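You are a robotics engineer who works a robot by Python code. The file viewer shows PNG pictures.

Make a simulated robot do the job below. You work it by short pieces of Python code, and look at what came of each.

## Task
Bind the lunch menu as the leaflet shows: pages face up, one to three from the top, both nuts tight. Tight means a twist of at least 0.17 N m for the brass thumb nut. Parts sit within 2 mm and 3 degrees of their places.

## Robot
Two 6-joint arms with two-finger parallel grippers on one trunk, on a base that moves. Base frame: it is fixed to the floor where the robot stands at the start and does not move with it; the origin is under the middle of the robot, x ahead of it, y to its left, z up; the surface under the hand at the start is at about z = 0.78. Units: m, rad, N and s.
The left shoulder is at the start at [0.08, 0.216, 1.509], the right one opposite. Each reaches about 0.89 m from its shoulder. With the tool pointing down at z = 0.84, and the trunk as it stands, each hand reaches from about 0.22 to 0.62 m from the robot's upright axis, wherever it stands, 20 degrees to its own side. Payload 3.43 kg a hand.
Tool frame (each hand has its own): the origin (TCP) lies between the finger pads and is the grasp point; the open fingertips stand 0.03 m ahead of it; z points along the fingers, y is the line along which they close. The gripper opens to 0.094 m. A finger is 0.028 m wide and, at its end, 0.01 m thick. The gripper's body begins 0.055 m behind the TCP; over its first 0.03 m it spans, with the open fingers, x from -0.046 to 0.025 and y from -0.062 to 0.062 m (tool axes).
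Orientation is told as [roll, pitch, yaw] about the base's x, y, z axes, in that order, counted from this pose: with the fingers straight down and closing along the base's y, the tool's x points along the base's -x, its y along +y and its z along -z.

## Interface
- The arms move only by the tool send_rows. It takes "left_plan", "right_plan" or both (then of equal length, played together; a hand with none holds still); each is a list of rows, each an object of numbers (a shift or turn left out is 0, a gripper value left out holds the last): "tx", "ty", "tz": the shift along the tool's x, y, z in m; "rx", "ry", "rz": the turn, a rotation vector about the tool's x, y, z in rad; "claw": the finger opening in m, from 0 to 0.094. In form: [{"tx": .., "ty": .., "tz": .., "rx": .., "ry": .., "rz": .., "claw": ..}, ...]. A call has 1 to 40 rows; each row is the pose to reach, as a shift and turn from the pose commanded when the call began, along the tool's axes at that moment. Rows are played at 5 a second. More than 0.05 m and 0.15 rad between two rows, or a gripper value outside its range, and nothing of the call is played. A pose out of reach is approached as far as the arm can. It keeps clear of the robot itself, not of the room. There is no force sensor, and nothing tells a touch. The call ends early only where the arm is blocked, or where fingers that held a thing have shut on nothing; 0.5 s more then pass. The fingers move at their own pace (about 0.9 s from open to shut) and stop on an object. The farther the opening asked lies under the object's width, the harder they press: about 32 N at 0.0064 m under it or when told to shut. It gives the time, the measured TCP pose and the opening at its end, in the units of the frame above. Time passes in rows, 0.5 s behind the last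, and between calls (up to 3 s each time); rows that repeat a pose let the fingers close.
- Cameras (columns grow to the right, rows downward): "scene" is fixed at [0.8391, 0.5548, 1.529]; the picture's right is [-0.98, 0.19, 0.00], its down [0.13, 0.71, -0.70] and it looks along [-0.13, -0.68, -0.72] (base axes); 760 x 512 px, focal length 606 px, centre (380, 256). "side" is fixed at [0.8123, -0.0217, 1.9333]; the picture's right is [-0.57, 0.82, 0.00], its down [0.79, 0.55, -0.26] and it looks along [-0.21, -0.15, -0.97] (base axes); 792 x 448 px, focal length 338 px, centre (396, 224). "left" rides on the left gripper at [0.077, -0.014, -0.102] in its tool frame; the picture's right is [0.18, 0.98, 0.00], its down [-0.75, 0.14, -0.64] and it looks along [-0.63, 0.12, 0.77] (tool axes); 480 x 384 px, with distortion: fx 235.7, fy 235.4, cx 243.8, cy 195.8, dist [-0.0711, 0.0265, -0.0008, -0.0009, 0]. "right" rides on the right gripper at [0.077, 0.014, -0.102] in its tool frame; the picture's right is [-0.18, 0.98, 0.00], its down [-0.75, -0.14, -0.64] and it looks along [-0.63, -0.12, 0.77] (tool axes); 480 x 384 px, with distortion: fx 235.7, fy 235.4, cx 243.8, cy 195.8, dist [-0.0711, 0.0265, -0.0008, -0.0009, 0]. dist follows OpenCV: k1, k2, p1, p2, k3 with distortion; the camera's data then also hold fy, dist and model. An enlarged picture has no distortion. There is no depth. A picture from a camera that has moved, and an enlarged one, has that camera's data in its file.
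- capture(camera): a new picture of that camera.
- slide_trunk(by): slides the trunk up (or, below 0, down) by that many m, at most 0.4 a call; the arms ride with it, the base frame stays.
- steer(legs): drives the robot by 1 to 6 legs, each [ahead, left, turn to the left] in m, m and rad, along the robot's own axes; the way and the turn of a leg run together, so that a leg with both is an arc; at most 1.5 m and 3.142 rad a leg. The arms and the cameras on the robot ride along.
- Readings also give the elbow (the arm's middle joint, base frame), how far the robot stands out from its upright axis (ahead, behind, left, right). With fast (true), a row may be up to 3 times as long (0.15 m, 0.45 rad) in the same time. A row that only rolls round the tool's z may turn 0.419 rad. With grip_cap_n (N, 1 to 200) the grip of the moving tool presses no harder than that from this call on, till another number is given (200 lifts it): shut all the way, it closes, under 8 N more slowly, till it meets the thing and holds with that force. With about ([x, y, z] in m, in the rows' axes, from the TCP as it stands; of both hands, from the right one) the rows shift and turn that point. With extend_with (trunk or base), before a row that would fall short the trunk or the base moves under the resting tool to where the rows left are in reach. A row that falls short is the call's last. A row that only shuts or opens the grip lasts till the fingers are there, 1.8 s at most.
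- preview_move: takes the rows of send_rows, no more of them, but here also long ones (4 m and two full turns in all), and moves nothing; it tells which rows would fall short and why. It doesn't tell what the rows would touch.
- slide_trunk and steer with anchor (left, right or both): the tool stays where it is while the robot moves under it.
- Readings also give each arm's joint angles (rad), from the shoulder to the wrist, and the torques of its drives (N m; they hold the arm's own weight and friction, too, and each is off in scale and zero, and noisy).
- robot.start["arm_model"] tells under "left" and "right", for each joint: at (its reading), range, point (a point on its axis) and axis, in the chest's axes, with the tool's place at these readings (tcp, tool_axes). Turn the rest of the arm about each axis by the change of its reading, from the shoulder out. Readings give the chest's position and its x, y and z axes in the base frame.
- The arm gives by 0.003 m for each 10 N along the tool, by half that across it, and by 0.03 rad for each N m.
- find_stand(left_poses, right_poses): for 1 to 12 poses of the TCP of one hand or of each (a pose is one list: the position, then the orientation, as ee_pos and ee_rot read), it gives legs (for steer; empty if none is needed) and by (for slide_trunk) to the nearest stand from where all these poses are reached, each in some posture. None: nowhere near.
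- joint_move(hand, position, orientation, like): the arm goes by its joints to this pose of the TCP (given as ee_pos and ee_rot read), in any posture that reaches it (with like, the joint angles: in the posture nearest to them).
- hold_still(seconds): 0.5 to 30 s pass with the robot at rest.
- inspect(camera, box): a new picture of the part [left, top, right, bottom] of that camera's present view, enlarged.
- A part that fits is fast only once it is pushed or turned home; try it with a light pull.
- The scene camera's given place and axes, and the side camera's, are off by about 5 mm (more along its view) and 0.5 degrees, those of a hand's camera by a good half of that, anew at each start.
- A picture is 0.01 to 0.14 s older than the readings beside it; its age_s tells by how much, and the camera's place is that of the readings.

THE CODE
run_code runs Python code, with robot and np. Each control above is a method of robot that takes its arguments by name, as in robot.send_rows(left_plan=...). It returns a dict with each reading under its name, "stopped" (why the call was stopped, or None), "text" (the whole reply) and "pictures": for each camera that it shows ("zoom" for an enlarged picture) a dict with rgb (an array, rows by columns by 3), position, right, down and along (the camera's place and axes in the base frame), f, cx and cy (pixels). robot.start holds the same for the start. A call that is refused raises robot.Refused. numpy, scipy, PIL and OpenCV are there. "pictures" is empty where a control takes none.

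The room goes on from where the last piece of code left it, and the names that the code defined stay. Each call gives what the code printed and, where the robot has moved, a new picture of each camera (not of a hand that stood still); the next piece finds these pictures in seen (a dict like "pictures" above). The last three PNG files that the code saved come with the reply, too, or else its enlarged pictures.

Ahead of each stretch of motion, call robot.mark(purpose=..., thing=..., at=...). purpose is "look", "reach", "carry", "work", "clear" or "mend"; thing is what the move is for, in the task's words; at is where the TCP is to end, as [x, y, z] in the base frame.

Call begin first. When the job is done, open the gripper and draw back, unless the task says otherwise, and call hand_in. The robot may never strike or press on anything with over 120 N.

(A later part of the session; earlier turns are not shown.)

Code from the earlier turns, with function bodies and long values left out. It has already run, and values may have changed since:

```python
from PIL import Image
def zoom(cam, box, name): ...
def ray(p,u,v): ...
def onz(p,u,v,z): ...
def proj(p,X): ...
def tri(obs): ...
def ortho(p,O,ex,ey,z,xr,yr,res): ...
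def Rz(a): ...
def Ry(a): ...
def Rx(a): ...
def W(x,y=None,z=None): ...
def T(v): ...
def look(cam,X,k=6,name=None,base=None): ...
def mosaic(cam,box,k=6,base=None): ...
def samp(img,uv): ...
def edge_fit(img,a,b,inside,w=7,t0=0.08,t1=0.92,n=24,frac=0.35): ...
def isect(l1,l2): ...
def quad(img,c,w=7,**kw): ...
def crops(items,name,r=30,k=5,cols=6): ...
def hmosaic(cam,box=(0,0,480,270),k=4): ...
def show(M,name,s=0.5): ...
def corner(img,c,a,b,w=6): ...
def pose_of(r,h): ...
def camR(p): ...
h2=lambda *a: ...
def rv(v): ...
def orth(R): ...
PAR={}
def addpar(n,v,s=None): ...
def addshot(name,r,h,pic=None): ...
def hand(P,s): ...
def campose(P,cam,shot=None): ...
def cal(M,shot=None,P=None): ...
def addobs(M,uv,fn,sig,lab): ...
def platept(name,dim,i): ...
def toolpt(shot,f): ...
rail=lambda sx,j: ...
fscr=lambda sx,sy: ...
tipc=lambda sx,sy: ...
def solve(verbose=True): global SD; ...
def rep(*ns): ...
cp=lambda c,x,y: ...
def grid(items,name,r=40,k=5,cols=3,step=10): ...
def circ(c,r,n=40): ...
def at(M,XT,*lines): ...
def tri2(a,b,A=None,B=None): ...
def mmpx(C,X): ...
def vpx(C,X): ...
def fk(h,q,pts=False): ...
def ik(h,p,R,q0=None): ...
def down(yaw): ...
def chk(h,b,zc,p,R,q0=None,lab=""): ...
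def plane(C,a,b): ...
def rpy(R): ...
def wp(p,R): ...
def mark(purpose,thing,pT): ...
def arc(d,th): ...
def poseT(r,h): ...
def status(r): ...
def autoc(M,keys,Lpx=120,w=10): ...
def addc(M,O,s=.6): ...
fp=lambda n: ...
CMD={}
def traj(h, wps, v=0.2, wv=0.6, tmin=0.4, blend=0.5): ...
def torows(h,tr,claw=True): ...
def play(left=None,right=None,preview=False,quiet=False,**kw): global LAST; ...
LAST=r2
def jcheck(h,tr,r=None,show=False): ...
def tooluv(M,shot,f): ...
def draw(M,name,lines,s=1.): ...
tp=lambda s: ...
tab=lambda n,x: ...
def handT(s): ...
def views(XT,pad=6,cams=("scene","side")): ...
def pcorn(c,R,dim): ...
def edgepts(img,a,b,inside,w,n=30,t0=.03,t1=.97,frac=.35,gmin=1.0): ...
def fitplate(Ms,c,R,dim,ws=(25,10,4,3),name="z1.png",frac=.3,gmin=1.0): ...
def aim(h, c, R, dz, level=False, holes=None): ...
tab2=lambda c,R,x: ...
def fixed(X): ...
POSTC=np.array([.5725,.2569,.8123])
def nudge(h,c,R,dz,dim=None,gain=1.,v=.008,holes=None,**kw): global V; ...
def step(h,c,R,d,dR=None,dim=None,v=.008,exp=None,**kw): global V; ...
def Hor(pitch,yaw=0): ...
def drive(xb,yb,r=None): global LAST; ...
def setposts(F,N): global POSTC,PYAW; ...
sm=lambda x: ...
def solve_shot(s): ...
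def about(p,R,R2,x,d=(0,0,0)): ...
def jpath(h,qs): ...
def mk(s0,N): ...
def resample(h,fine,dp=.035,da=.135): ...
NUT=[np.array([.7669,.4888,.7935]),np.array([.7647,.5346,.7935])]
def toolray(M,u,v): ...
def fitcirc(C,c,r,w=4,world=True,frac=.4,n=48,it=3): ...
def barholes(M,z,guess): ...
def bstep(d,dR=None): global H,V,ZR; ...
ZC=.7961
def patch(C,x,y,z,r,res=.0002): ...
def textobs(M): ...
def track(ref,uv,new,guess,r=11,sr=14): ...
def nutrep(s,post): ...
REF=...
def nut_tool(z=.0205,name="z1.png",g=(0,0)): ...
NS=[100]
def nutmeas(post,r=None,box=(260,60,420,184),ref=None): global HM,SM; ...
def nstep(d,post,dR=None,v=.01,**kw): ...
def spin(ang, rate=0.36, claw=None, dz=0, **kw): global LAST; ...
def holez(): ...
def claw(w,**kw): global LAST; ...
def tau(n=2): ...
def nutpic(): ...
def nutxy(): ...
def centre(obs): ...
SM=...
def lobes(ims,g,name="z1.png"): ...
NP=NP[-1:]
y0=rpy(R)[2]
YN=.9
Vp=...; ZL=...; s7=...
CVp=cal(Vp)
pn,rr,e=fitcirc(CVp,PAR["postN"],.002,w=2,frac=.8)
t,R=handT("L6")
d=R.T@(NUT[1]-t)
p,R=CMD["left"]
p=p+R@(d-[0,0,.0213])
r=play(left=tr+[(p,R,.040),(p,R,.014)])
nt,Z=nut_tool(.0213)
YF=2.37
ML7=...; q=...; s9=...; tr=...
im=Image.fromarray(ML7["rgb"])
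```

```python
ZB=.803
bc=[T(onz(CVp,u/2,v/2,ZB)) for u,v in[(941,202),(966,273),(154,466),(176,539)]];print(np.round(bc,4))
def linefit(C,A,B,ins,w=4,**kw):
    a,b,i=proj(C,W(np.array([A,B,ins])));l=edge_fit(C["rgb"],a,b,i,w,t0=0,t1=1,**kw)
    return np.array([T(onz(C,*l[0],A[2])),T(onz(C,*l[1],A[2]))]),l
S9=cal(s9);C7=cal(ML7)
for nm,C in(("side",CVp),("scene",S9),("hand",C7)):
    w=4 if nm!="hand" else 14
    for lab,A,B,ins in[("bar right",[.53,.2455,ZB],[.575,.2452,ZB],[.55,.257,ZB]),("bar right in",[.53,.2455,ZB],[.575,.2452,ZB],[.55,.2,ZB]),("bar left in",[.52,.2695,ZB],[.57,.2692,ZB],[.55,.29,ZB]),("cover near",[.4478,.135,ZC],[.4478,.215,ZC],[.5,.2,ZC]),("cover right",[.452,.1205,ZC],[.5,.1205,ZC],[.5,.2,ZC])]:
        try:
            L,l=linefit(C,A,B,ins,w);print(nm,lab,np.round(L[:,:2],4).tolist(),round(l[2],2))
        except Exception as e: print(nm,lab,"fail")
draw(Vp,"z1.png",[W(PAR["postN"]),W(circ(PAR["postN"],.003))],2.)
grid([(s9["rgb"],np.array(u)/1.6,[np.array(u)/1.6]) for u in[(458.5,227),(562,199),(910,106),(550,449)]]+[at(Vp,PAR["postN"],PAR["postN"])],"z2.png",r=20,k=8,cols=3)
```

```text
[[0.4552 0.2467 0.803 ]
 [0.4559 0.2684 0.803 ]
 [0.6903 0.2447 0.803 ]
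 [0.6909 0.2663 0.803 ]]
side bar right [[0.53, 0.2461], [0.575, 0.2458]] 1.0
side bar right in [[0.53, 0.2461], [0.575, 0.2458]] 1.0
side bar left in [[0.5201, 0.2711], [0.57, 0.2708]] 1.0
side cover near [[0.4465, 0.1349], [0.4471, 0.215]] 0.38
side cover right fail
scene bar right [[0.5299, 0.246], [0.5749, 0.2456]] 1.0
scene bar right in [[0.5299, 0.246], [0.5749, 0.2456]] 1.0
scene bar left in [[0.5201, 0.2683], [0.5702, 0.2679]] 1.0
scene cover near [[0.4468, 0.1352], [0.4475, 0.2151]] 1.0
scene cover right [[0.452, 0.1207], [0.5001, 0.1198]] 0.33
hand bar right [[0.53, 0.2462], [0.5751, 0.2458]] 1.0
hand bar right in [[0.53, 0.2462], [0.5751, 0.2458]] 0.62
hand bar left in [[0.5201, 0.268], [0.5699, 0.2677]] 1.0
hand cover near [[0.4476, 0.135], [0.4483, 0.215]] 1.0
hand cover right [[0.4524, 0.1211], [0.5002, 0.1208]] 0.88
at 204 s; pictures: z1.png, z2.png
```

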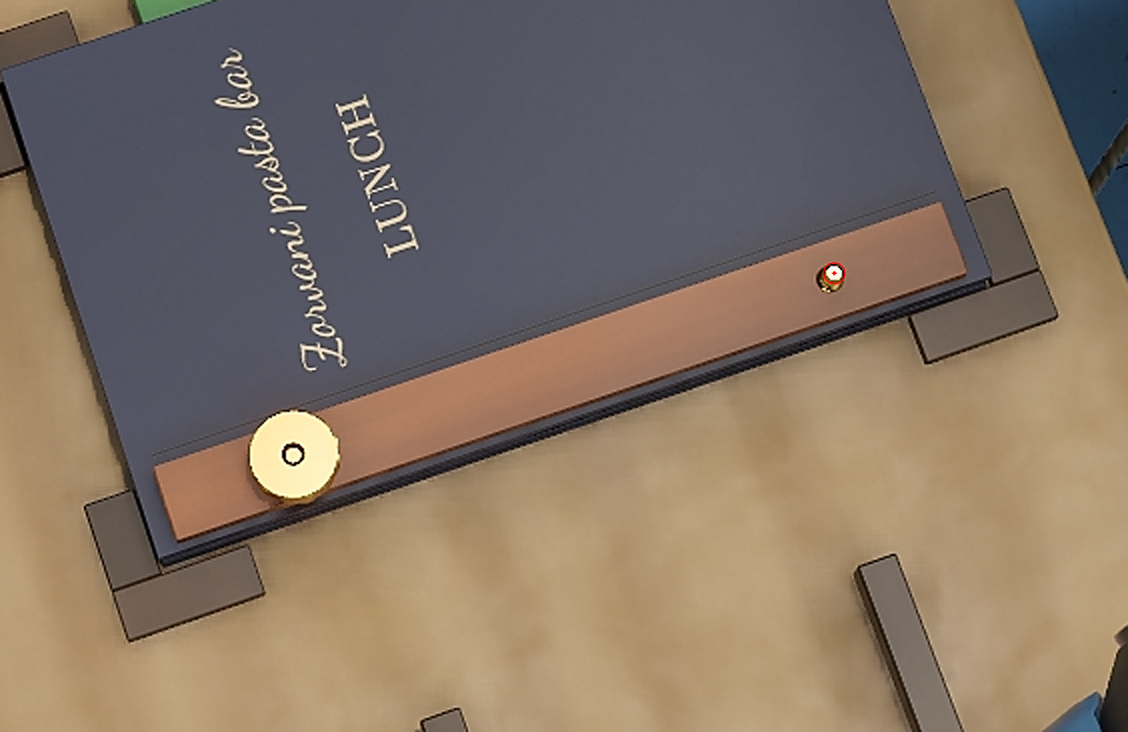

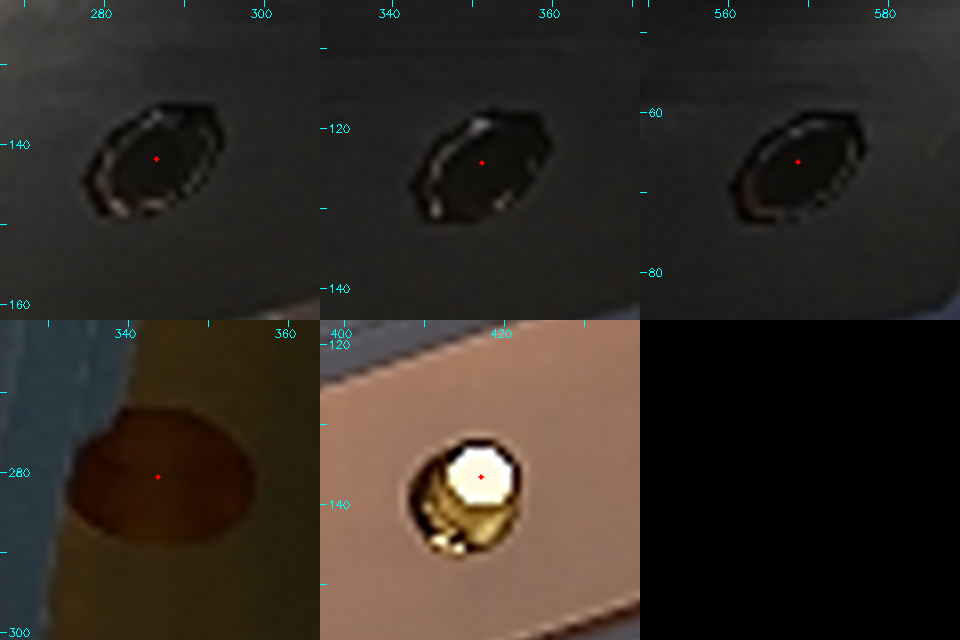

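```python
LN=[(np.array([.53,.24605,ZB]),np.array([.59,.24555,ZB]),[.55,.2,ZB],"bar right"),
    (np.array([.52,.2681,ZB]),np.array([.59,.2675,ZB]),[.55,.25,ZB],"bar left"),
    (np.array([.4467,.135,ZC]),np.array([.4474,.215,ZC]),[.5,.2,ZC],"cover near")]
def lineobs(M,w=10):
    C=cal(M);s=M["shot"]
    for A,B,ins,lab in LN:
        L,l=linefit(C,A,B,ins,w);print(" ",lab,round(l[2],2),((L-[A,B])*1000).round(2)[:,:2].tolist())
        if l[2]<.5: continue
        d=(B-A)/np.linalg.norm(B-A);m={k:M[k] for k in("cam","shot","f","cx","cy")}
        for uv in l[:2]:
            def fn(P,uv=uv,A=A,d=d,m=m):
                X=T(onz(cal(m,P=P),*uv,A[2]));return W(A+d*((X-A)@d))
            addobs(M,uv,fn,.8,"l")
lineobs(ML7)
ntf=lambda P,w:nt
REF=(s9,[(np.array(u)/1.6,f) for u,f in[((458.5,227),rail(-1,0)),((562,199),rail(-1,1)),((910.3,106.7),rail(-1,3)),((550.5,448.6),ntf)]])
for uv,f in REF[1]: addobs(s9,uv,toolpt("L7",f),.6,"r")
solve_shot("L7");print(nt);nutrep("L7","postN")
print(fitcirc(CVp,PAR["postN"],.0023,w=2))
print(handT("L7")[0], poseT(LAST,"left")[0],CMD["left"][0])
```

```text
bar right 0.83 [[0.01, 0.14], [0.03, 0.18]]
  bar left 1.0 [[0.01, -0.09], [0.0, 0.04]]
  cover near 1.0 [[0.93, 0.21], [0.9, -0.01]]
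fit [-0.0008  0.0005 -0.0001  0.0043  0.0002 -0.0009] res [ 0.8 -0.6  0.5 -0.6 -0.6  0.4 -0.7  0.8  0.   0.3 -0.2 -0.5  0.4  1.   0.5  1.4  0.1  1.1 -1.2 -4.2 -0.9  0.6 -0.2  2.8  0.2 -0.6]
[-0.0001 -0.0002  0.0213]
nut bottom - post tip mm [-1.01  0.23  2.09] tilt mrad [-1.9  6.5]
(array([0.4927, 0.2577, 0.8123]), np.float64(0.0020862514843499476), np.float64(0.08348756297494675))
[0.4917 0.2576 0.8477] [0.4914 0.2582 0.8486] [0.4962 0.2562 0.8498]
at 204 s; pictures: none, as the robot has not moved
```

```python
def nutrep(s,post):
    t,R=handT(s);b=t+R@(nt+[0,0,.011]);print("nut bottom - post tip mm",((b-PAR[post])*1000).round(2),"tilt mrad",(R[:2,2]*1000).round(1));return b-PAR[post]
def nutmeas(post,r=None,box=(90,0,480,200),ref=None):
    global SM,HM
    r=r or LAST;NS[0]+=1;s=f"L{NS[0]}";ref=ref or REF
    HM=hmosaic("left",box);addshot(s,r,"left",HM);HM["shot"]=s;lineobs(HM)
    SM=look("scene",W(PAR[post]+[0,0,.035]),6,"z1.png")
    for uv,f in ref[1]:
        q,sc=track(ref[0],uv,SM,tooluv(SM,s,f))
        if sc>.75: addobs(SM,q,toolpt(s,f),.6,"r")
        else: print("lost",sc)
    solve_shot(s);return nutrep(s,post)
mark("carry","second thumb nut onto the near post",[.4927,.2577,.840])
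nstep([1.4,-.1,-1.5],"postN")
```

```text
t 204.8 rows 3 chest z 1.3488
  left [0.4932 0.2579 0.8456] [-0.003  -0.002   2.3677] err mm [-4.4  1.7 -2.7] mrad [ 3.5 -0.7 -2.3] w 0.0227 
    q [-0.529, -0.33, 0.0, 2.197, -0.005, -1.868, 2.894] tau [-0.78, 2.39, -1.05, 10.3, -0.08, -0.1, 0.1]
  bar right 0.5 [[0.02, 0.58], [0.11, 0.63]]
  bar left 1.0 [[-0.01, 0.24], [0.05, 0.39]]
  cover near 1.0 [[0.66, 0.15], [0.53, -0.01]]
fit [-0.0003 -0.0004  0.0005  0.0035  0.0011 -0.0015] res [ 1.1 -0.8  0.6 -0.6 -0.5  0.3 -0.8  0.9  0.1  0.5 -0.1 -0.3  0.5  0.8  0.4  1.1  0.1  1.1 -0.5 -3.8 -0.4 -0.5  0.5  2.2  0.7 -1. ]
nut bottom - post tip mm [1.26 0.01 1.27] tilt mrad [-2.3  6.8]
at 205 s; pictures: scene, side, z1.png
```

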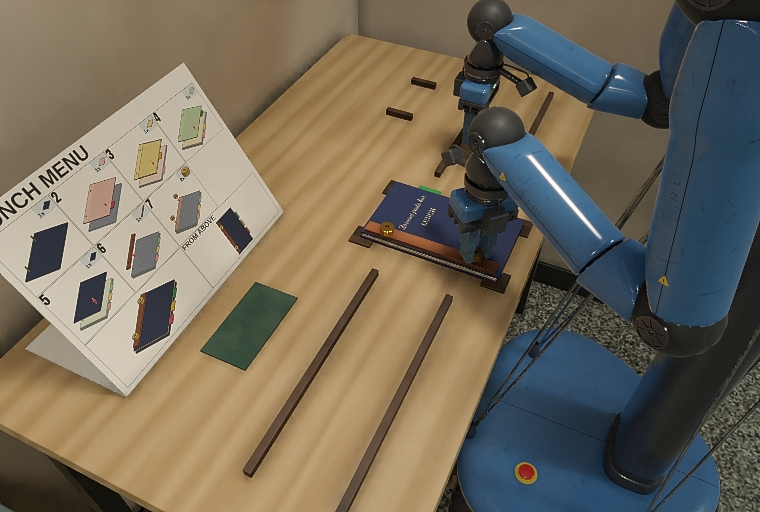

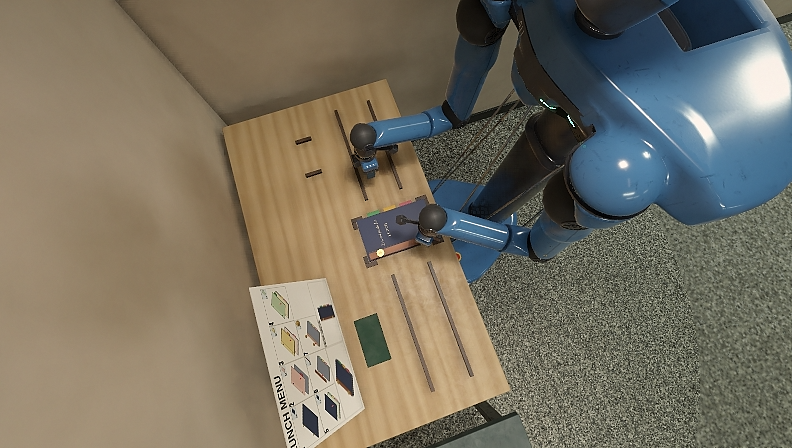

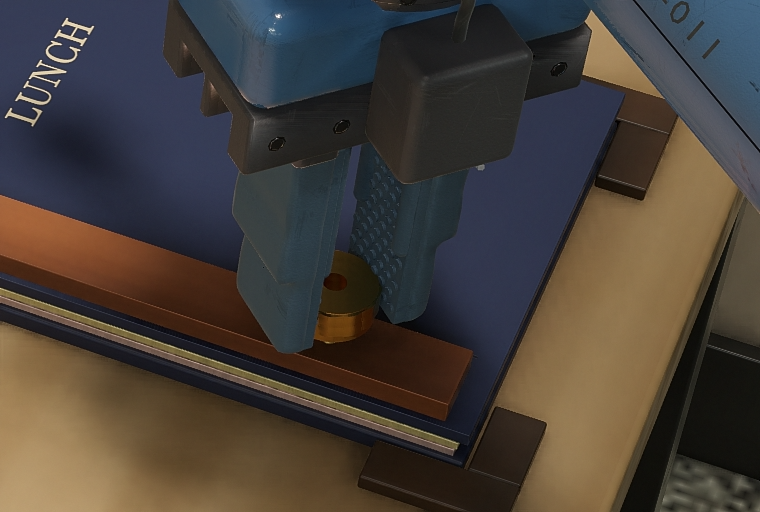

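```python
nstep([-1.3,0,-1.2],"postN")
```

```text
t 205.5 rows 3 chest z 1.3488
  left [0.4931 0.2575 0.8444] [-0.003  -0.002   2.3677] err mm [-3.2  1.3 -2.7] mrad [ 3.5 -0.7 -2.3] w 0.0227 
    q [-0.532, -0.335, 0.0, 2.196, -0.005, -1.862, 2.897] tau [-0.93, 1.47, -0.75, 9.6, -0.18, -0.12, 0.17]
  bar right 0.88 [[0.01, 0.2], [0.04, 0.23]]
  bar left 1.0 [[0.0, -0.06], [0.0, 0.04]]
  cover near 1.0 [[1.01, 0.23], [0.91, -0.02]]
fit [-0.0008  0.0004  0.      0.0037  0.0003 -0.001 ] res [ 1.  -0.7  0.6 -0.7 -0.6  0.4 -0.8  0.9  0.   0.4 -0.3 -0.5  0.1  0.9  0.6  1.3  0.3  0.9 -1.1 -3.9 -0.8  0.4  0.   2.4  0.2 -0.6]
nut bottom - post tip mm [-0.22  0.21 -0.16] tilt mrad [-1.8  7.3]
at 206 s; pictures: scene, side, z1.png
```

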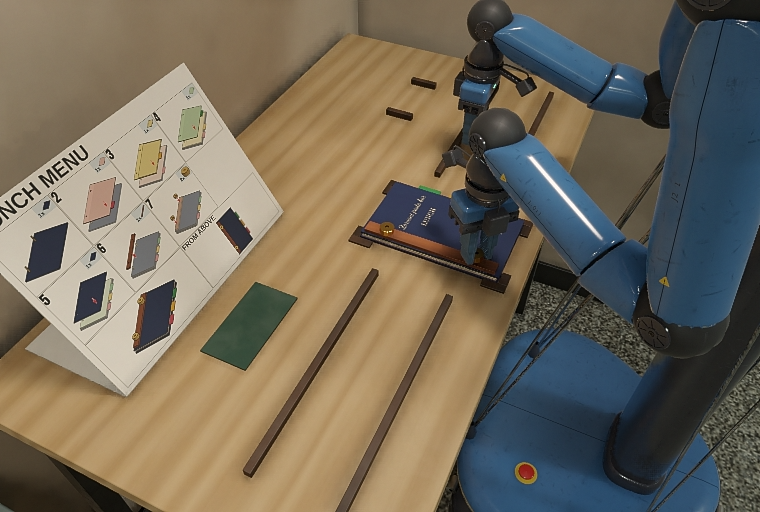

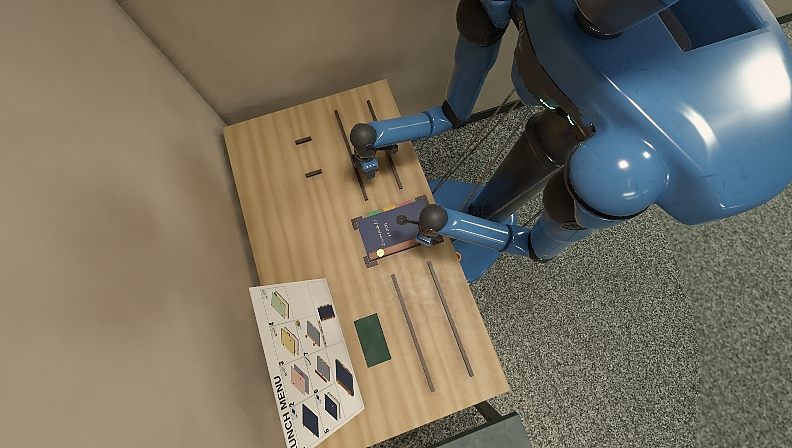

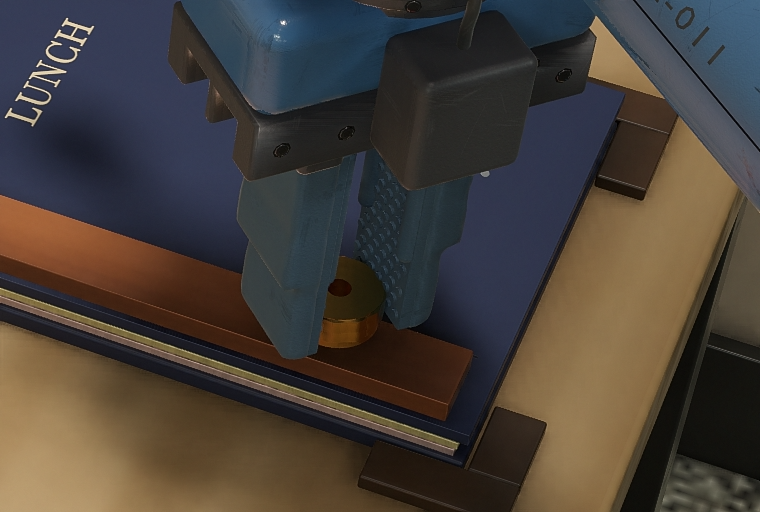

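```python
nstep([0,0,-4.],"postN")
```

```text
t 206.5 rows 4 chest z 1.3488
  left [0.4944 0.2579 0.8412] [-0.003   0.      2.3677] err mm [-1.9  1.8 -1.9] mrad [ 2.1 -2.1 -2.3] w 0.0227 
    q [-0.529, -0.337, 0.0, 2.189, -0.003, -1.85, 2.896] tau [-0.48, 1.21, -0.27, 9.15, -0.32, -0.22, 0.12]
  bar right 0.46 [[0.02, 0.57], [0.11, 0.61]]
  bar left 1.0 [[-0.02, 0.3], [0.05, 0.43]]
  cover near 1.0 [[1.73, 0.39], [1.64, -0.03]]
fit [-0.0014  0.0005  0.0002  0.0041  0.0006 -0.0008] res [ 0.  -0.   0.  -0.   0.   0.4 -0.3 -0.6  0.2  0.8  0.5  1.6  0.1  1.1 -1.1 -3.7 -1.6  0.6  0.2  2.6  0.4 -0.5]
nut bottom - post tip mm [ 0.06  0.2  -2.94] tilt mrad [-0.7  6.3]
at 206 s; pictures: scene, side, z1.png
```

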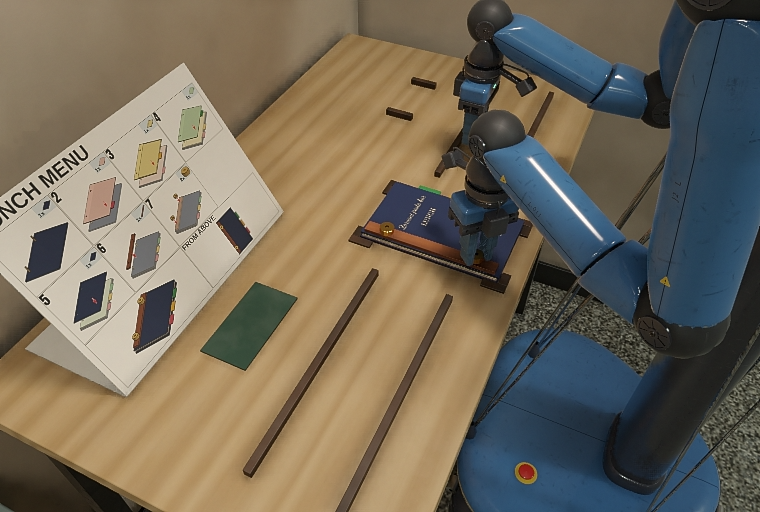

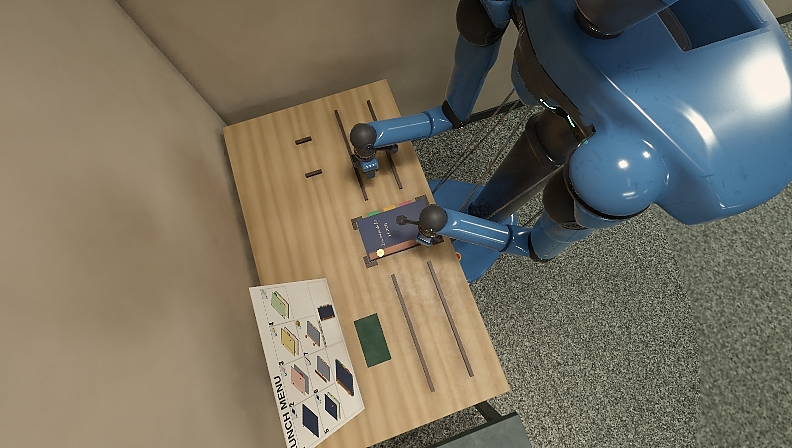

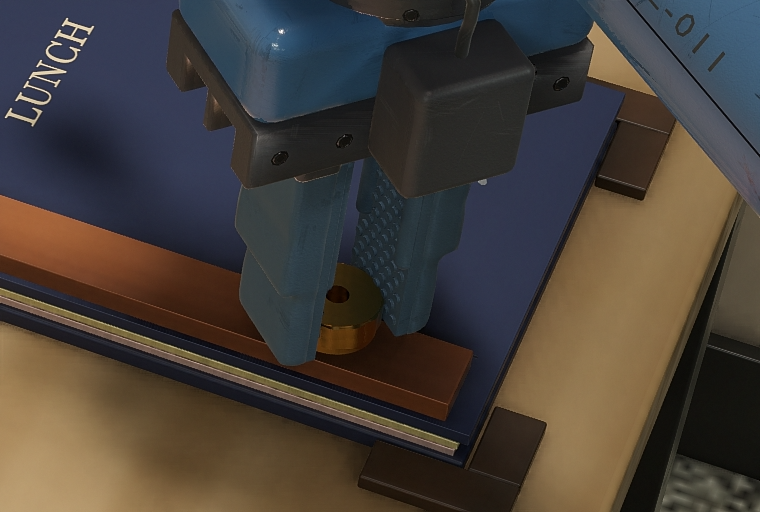

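```python
nstep([-.6,0,-4.2],"postN")
nut_tool(z=.0213,name="z2.png");
```

```text
t 207.4 rows 4 chest z 1.3491
  left [0.4927 0.2584 0.8406] [-0.005   0.      2.3677] err mm [-3.   2.3  1.7] mrad [ 3.6 -3.5 -2.3] w 0.0227 
    q [-0.529, -0.337, 0.0, 2.183, -0.003, -1.845, 2.896] tau [-1.23, 0.41, 0.46, 6.83, 0.19, -0.04, 0.21]
  bar right 0.5 [[-0.02, -0.57], [-0.02, -0.12]]
  bar left 0.96 [[-0.06, 0.93], [0.16, 1.33]]
  cover near 1.0 [[0.31, 0.07], [-0.27, 0.01]]
lost 0.73184246
fit [-0.0004  0.0002 -0.0008  0.0048  0.0019 -0.001 ] res [-5.6  4.  -3.8  4.2  3.5 -2.4  5.2 -5.8  0.1  1.5 -1.1 -2.2 -0.4  2.6 -0.4  2.  -0.8 -2.  -0.5  0.3 -0.9  3.1  1.2 -0.6]
nut bottom - post tip mm [-0.38  0.4  -4.56] tilt mrad [-1.5  6.3]
nut in tool [ 0.05 -0.19 21.3 ] r 3.301 0.02
at 207 s; pictures: scene, side, z1.png, z2.png
```

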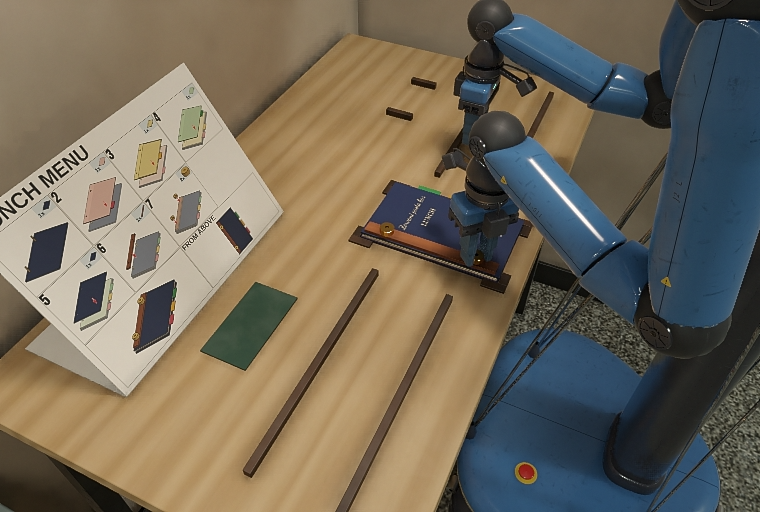

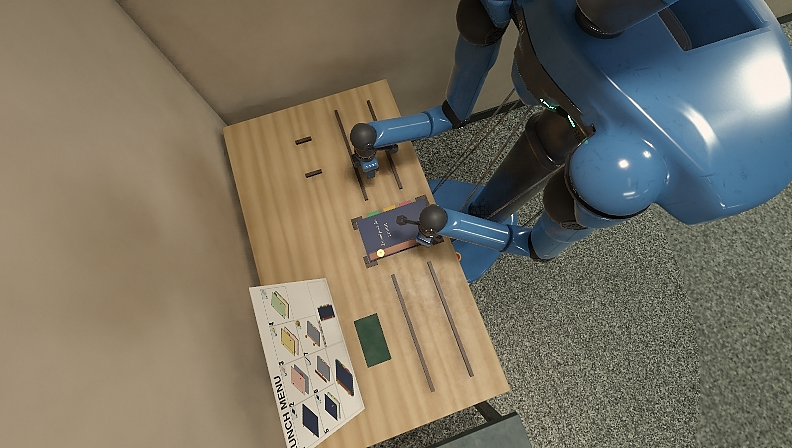

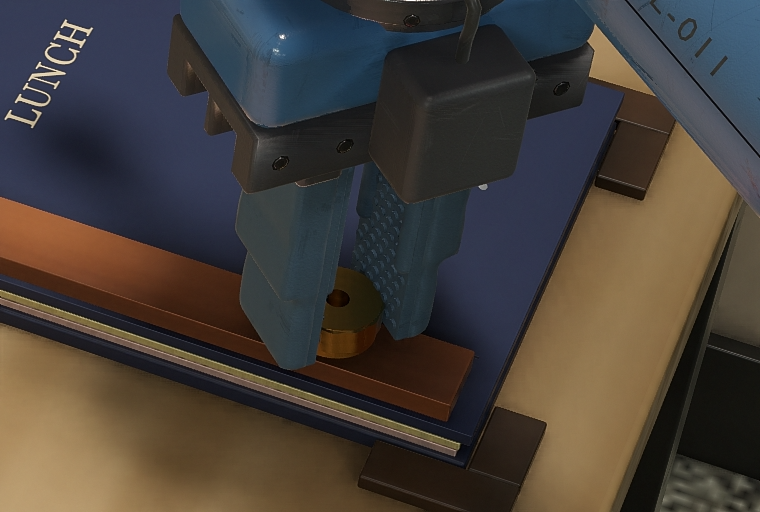

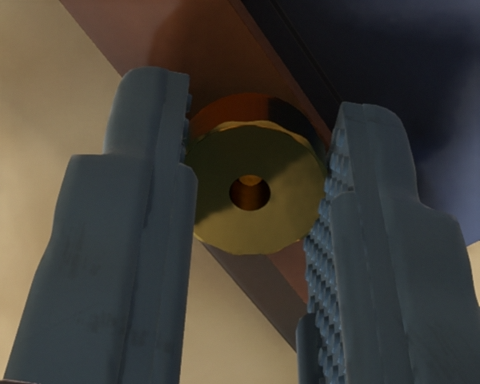

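```python
mark("work","screw the second thumb nut down",[.4927,.2577,.836])
NP.clear();nutpic()
TOT=0
r=spin(5.76,claw=0.,grip_cap_n=14);TOT+=5.76
nutpic();sA=look("scene",W(PAR["postN"]+[0,0,.035]),6,"z1.png");nut_tool(z=.0213,name="z2.png");
```

```text
t 211.2 [0.4928 0.2589 0.8384] err mm [-2.9  2.8 -0.5] mrad [ 1.7 -1.5 -1.5] w 0.023 
   q [-0.527, -0.339, 0.0, 2.176, -0.002, -1.838, -2.862] tau [-0.08, -0.28, -0.65, 7.19, -0.17, 0.06, 0.06]
nut in tool [-0.76 -0.01 21.3 ] r 3.343 0.02
at 211 s; pictures: scene, left, side, z3.png, z1.png, z2.png
```

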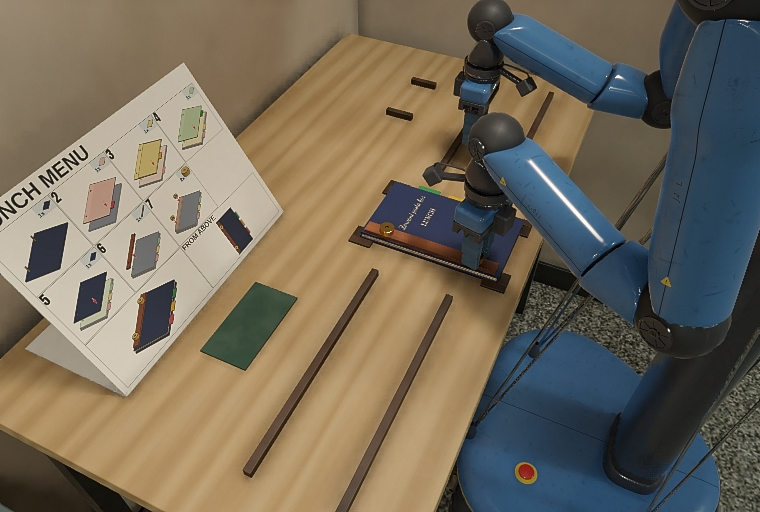

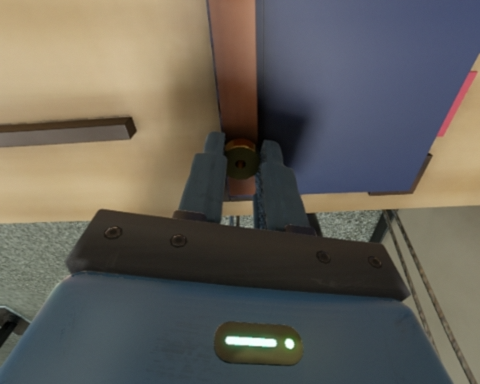

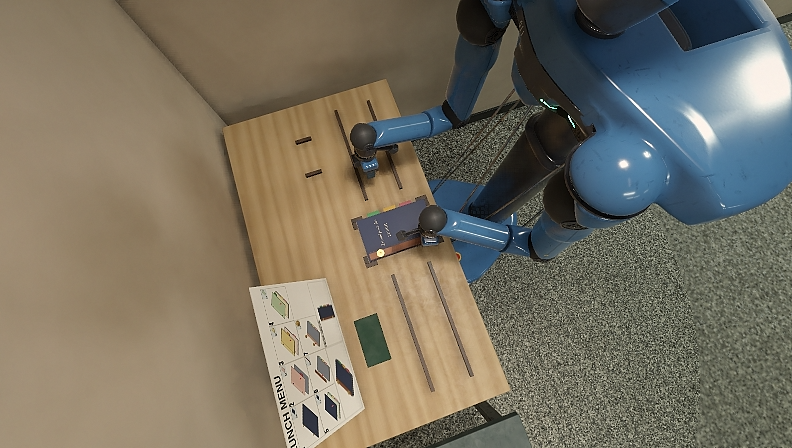

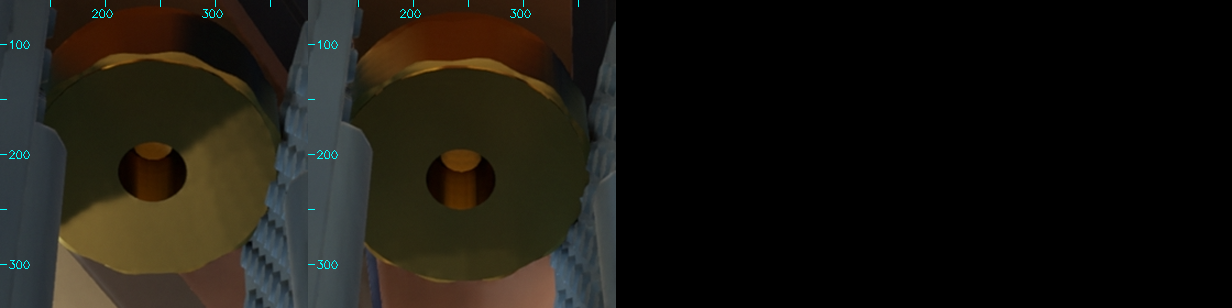

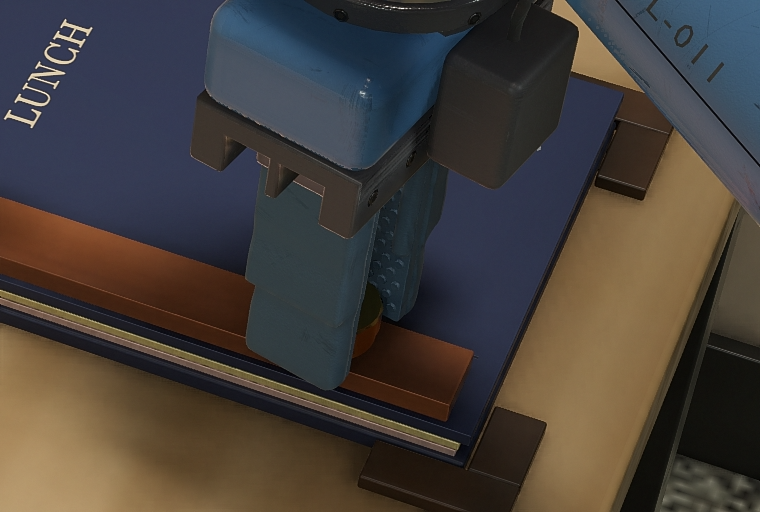

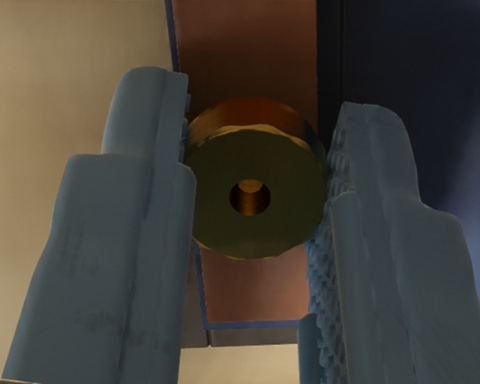

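```python
a=np.radians(292.5)
claw(.034);spin(-a,rate=.41,dz=-.001);nutpic();claw(0.);spin(a,dz=.0008);TOT+=a;nutpic();print(TOT)
sA=look("scene",W(PAR["postN"]+[0,0,.035]),6,"z1.png");nut_tool(z=.0213,name="z2.png");
```

```text
claw 0.0342 None tau7 0.05
t 215.1 [0.4923 0.2587 0.8374] err mm [-3.4  2.6 -2.5] mrad [ 0.1 -1.  -2.4] w 0.0342 
   q [-0.525, -0.34, 0.0, 2.18, 0.0, -1.838, 2.241] tau [-0.6, 1.92, -0.24, 9.27, -0.11, -0.05, 0.08]
claw 0.0216 None tau7 0.09
t 220.0 [0.4927 0.2575 0.8371] err mm [-3.   1.4 -2. ] mrad [ 1.9 -0.5 -5.5] w 0.0216 
   q [-0.529, -0.337, 0.0, 2.175, -0.002, -1.838, -2.864] tau [-0.5, 1.73, -0.34, 10.12, -0.02, 0.11, 0.0]
10.865088062083414
nut in tool [-0.14 -0.04 21.3 ] r 3.34 0.02
at 220 s; pictures: scene, side, z3.png, z1.png, z2.png
```

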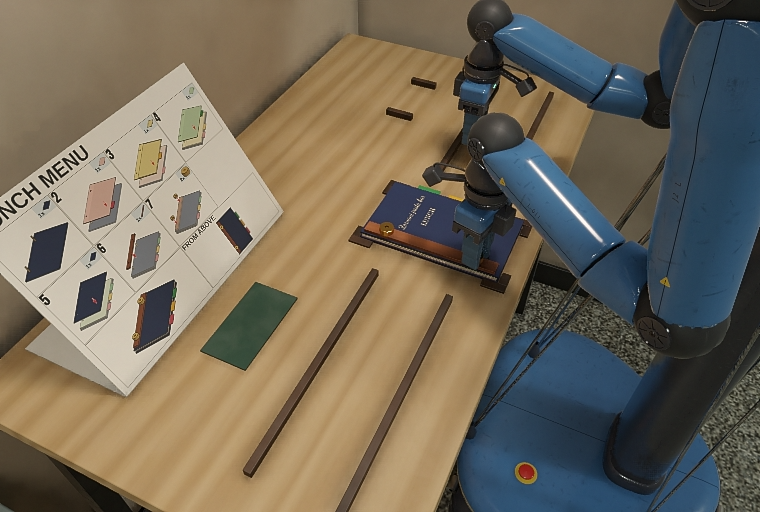

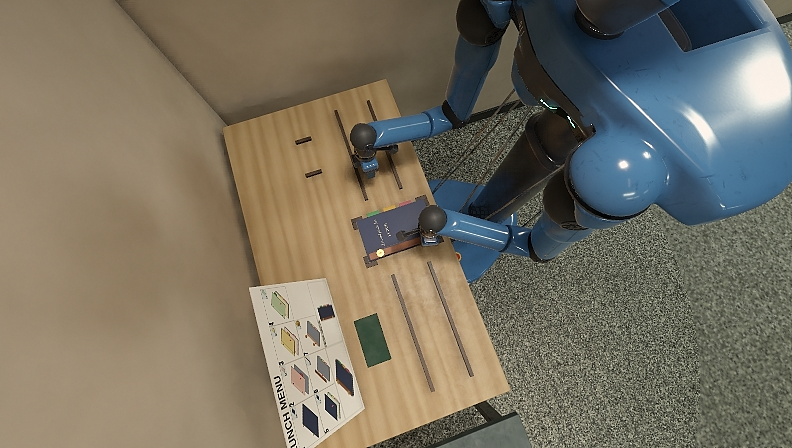

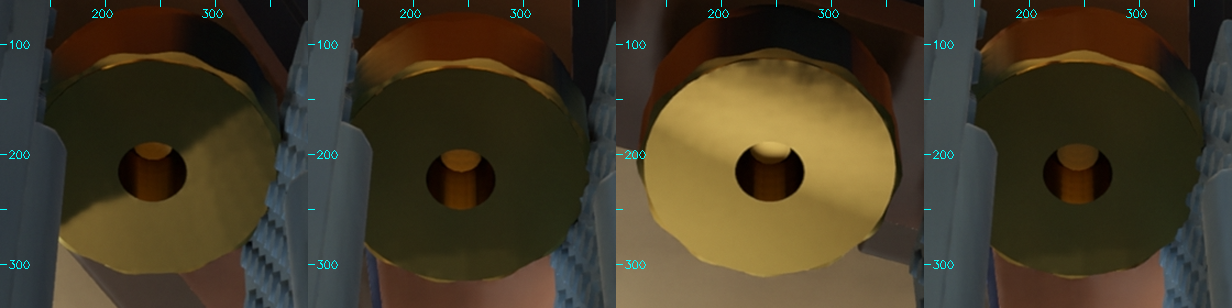

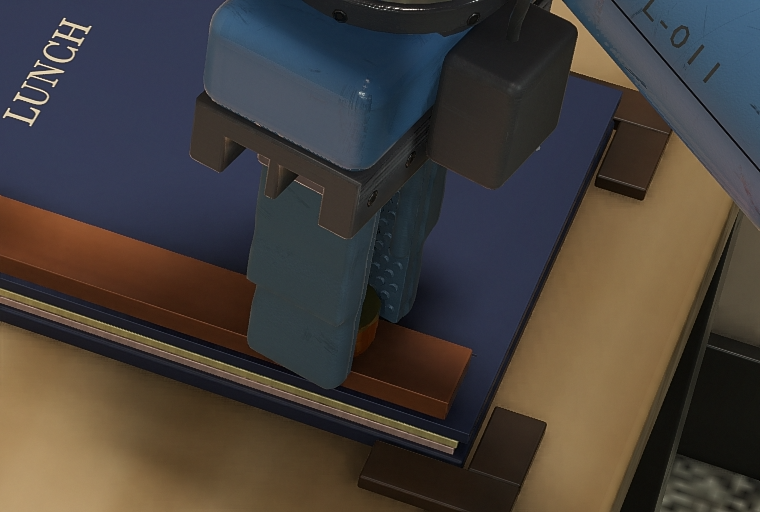

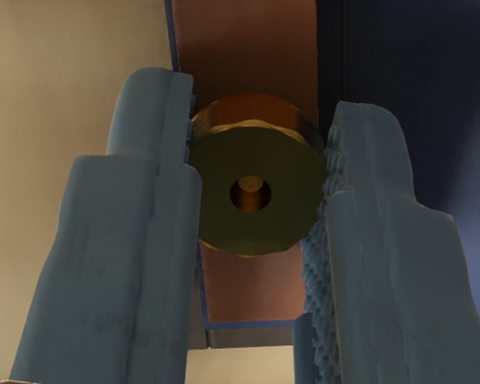

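```python
a=np.radians(315)
for k in range(2):
    claw(.034);spin(-a,rate=.41,dz=-.0002*k);claw(0.);spin(a,dz=.0012);TOT+=a;nutpic();print(TOT)
sA=look("scene",W(PAR["postN"]+[0,0,.035]),6,"z1.png");nut_tool(z=.0213,name="z2.png");
```

```text
claw 0.0338 None tau7 0.18
t 224.1 [0.4933 0.2586 0.8371] err mm [-2.3  2.5 -2. ] mrad [ 1.7  1.  -5.1] w 0.0338 
   q [-0.524, -0.339, 0.0, 2.175, 0.0, -1.838, 2.628] tau [0.16, 2.09, -0.75, 9.53, -0.07, -0.09, 0.15]
claw 0.0215 None tau7 0.13
t 229.0 [0.4931 0.2588 0.8356] err mm [-2.6  2.7 -2.3] mrad [-0.5 -1.9 -7.5] w 0.0215 
   q [-0.525, -0.342, 0.0, 2.173, 0.0, -1.829, -2.869] tau [-0.7, 1.24, -0.24, 9.15, -0.13, -0.04, 0.09]
16.362875205865553
claw 0.0337 None tau7 0.09
t 233.1 [0.4935 0.2588 0.8357] err mm [-2.2  2.7 -2.4] mrad [-0.7  3.1 -2.1] w 0.0337 
   q [-0.524, -0.339, 0.0, 2.171, 0.002, -1.836, 2.632] tau [-0.25, 2.48, -0.21, 9.37, -0.16, -0.01, 0.09]
claw 0.0218 None tau7 0.15
t 238.4 [0.4932 0.2582 0.8353] err mm [-2.5  2.  -1.6] mrad [-0.5 -1.9 -7.5] w 0.0216 
   q [-0.527, -0.342, 0.0, 2.171, 0.002, -1.829, -2.868] tau [-0.47, 1.8, -0.2, 9.85, -0.21, -0.03, 0.03]
21.86066234964769
nut in tool [ 0.07 -0.   21.3 ] r 3.344 0.01
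at 238 s; pictures: scene, side, z3.png, z1.png, z2.png
```

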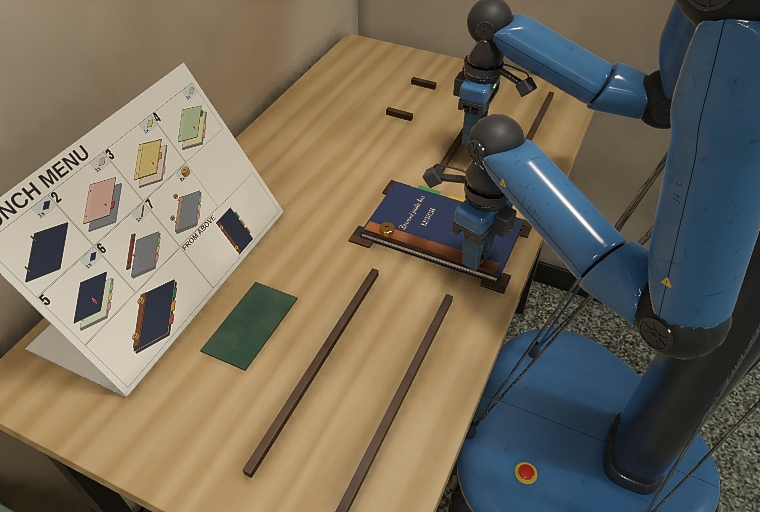

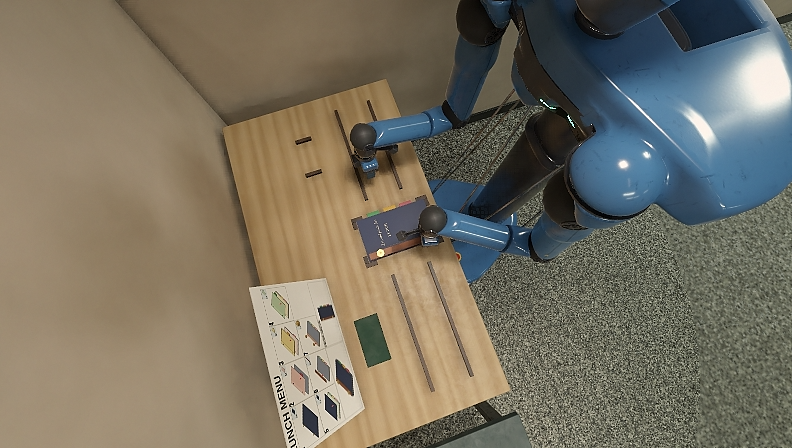

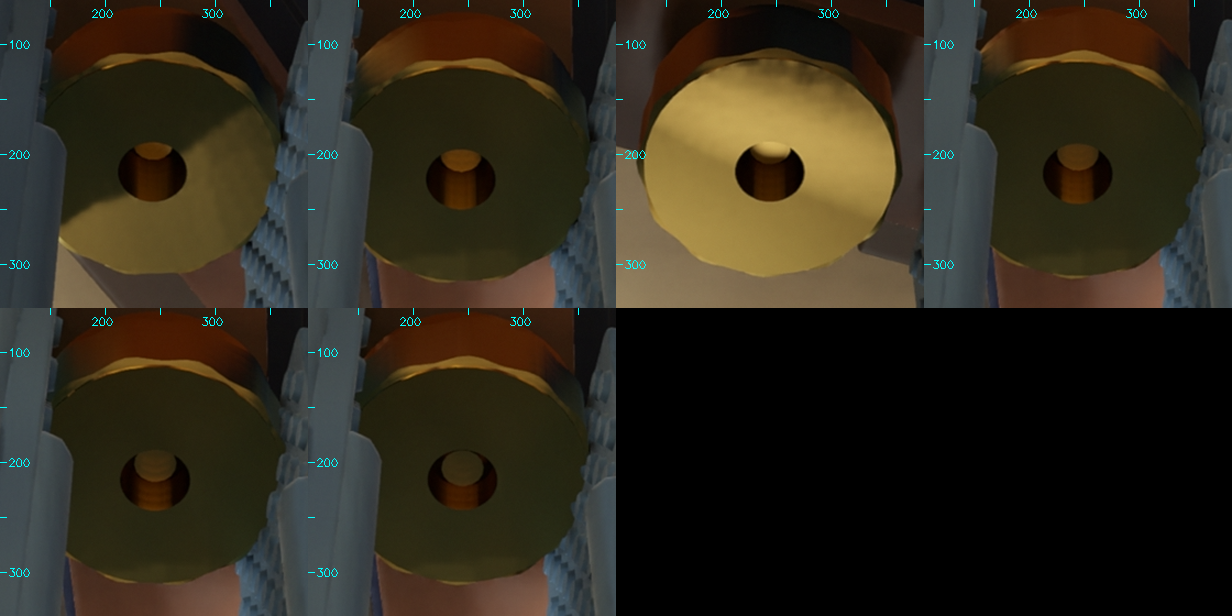

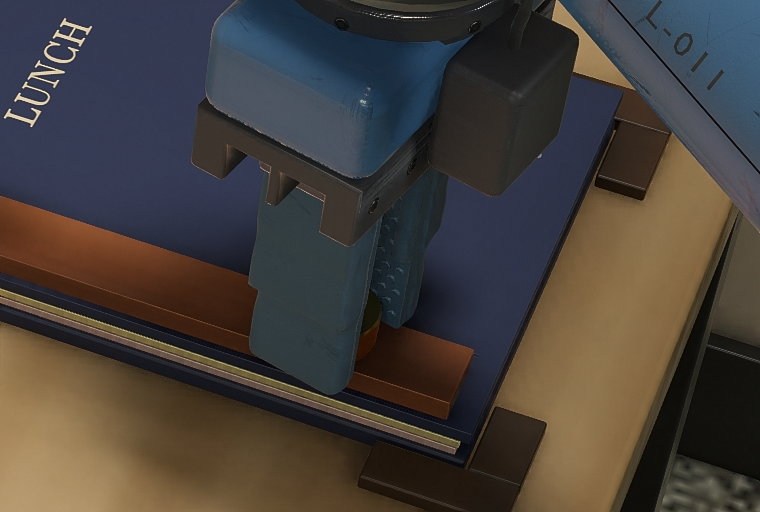

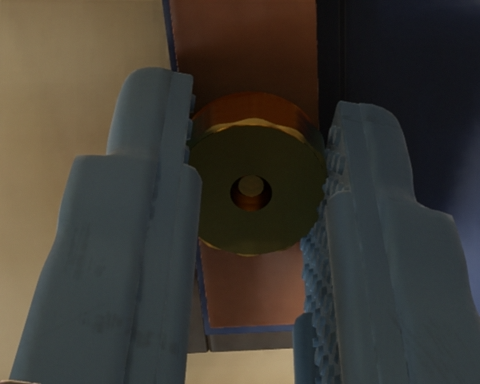

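```python
claw(.034);spin(-np.radians(270),rate=.41,dz=-.0004);claw(0.,grip_cap_n=25);nutpic()
spin(3.1,dz=.0007);TOT+=3.1;nutpic();print(TOT)
sA=look("scene",W(PAR["postN"]+[0,0,.035]),6,"z1.png");nut_tool(z=.0213,name="z2.png");
```

```text
claw 0.0335 None tau7 0.06
t 242.1 [0.4923 0.2587 0.8349] err mm [-3.3  2.5 -2.4] mrad [-0.2  3.2 -3.7] w 0.0335 
   q [-0.527, -0.34, 0.0, 2.169, 0.0, -1.831, 1.848] tau [-0.24, 2.25, -0.34, 9.7, -0.01, -0.13, 0.09]
claw 0.0216 None tau7 0.05
t 245.4 [0.4916 0.258  0.8353] err mm [-4.1  1.8 -1.3] mrad [-2.2 -0.6 -5.7] w 0.0215 
   q [-0.527, -0.342, 0.0, 2.169, 0.002, -1.826, -1.253] tau [-0.33, 1.58, -0.91, 10.01, -0.05, 0.03, -0.07]
24.96066234964769
nut in tool [-0.2   0.08 21.3 ] r 3.355 0.02
at 245 s; pictures: scene, left, side, z3.png, z1.png, z2.png
```

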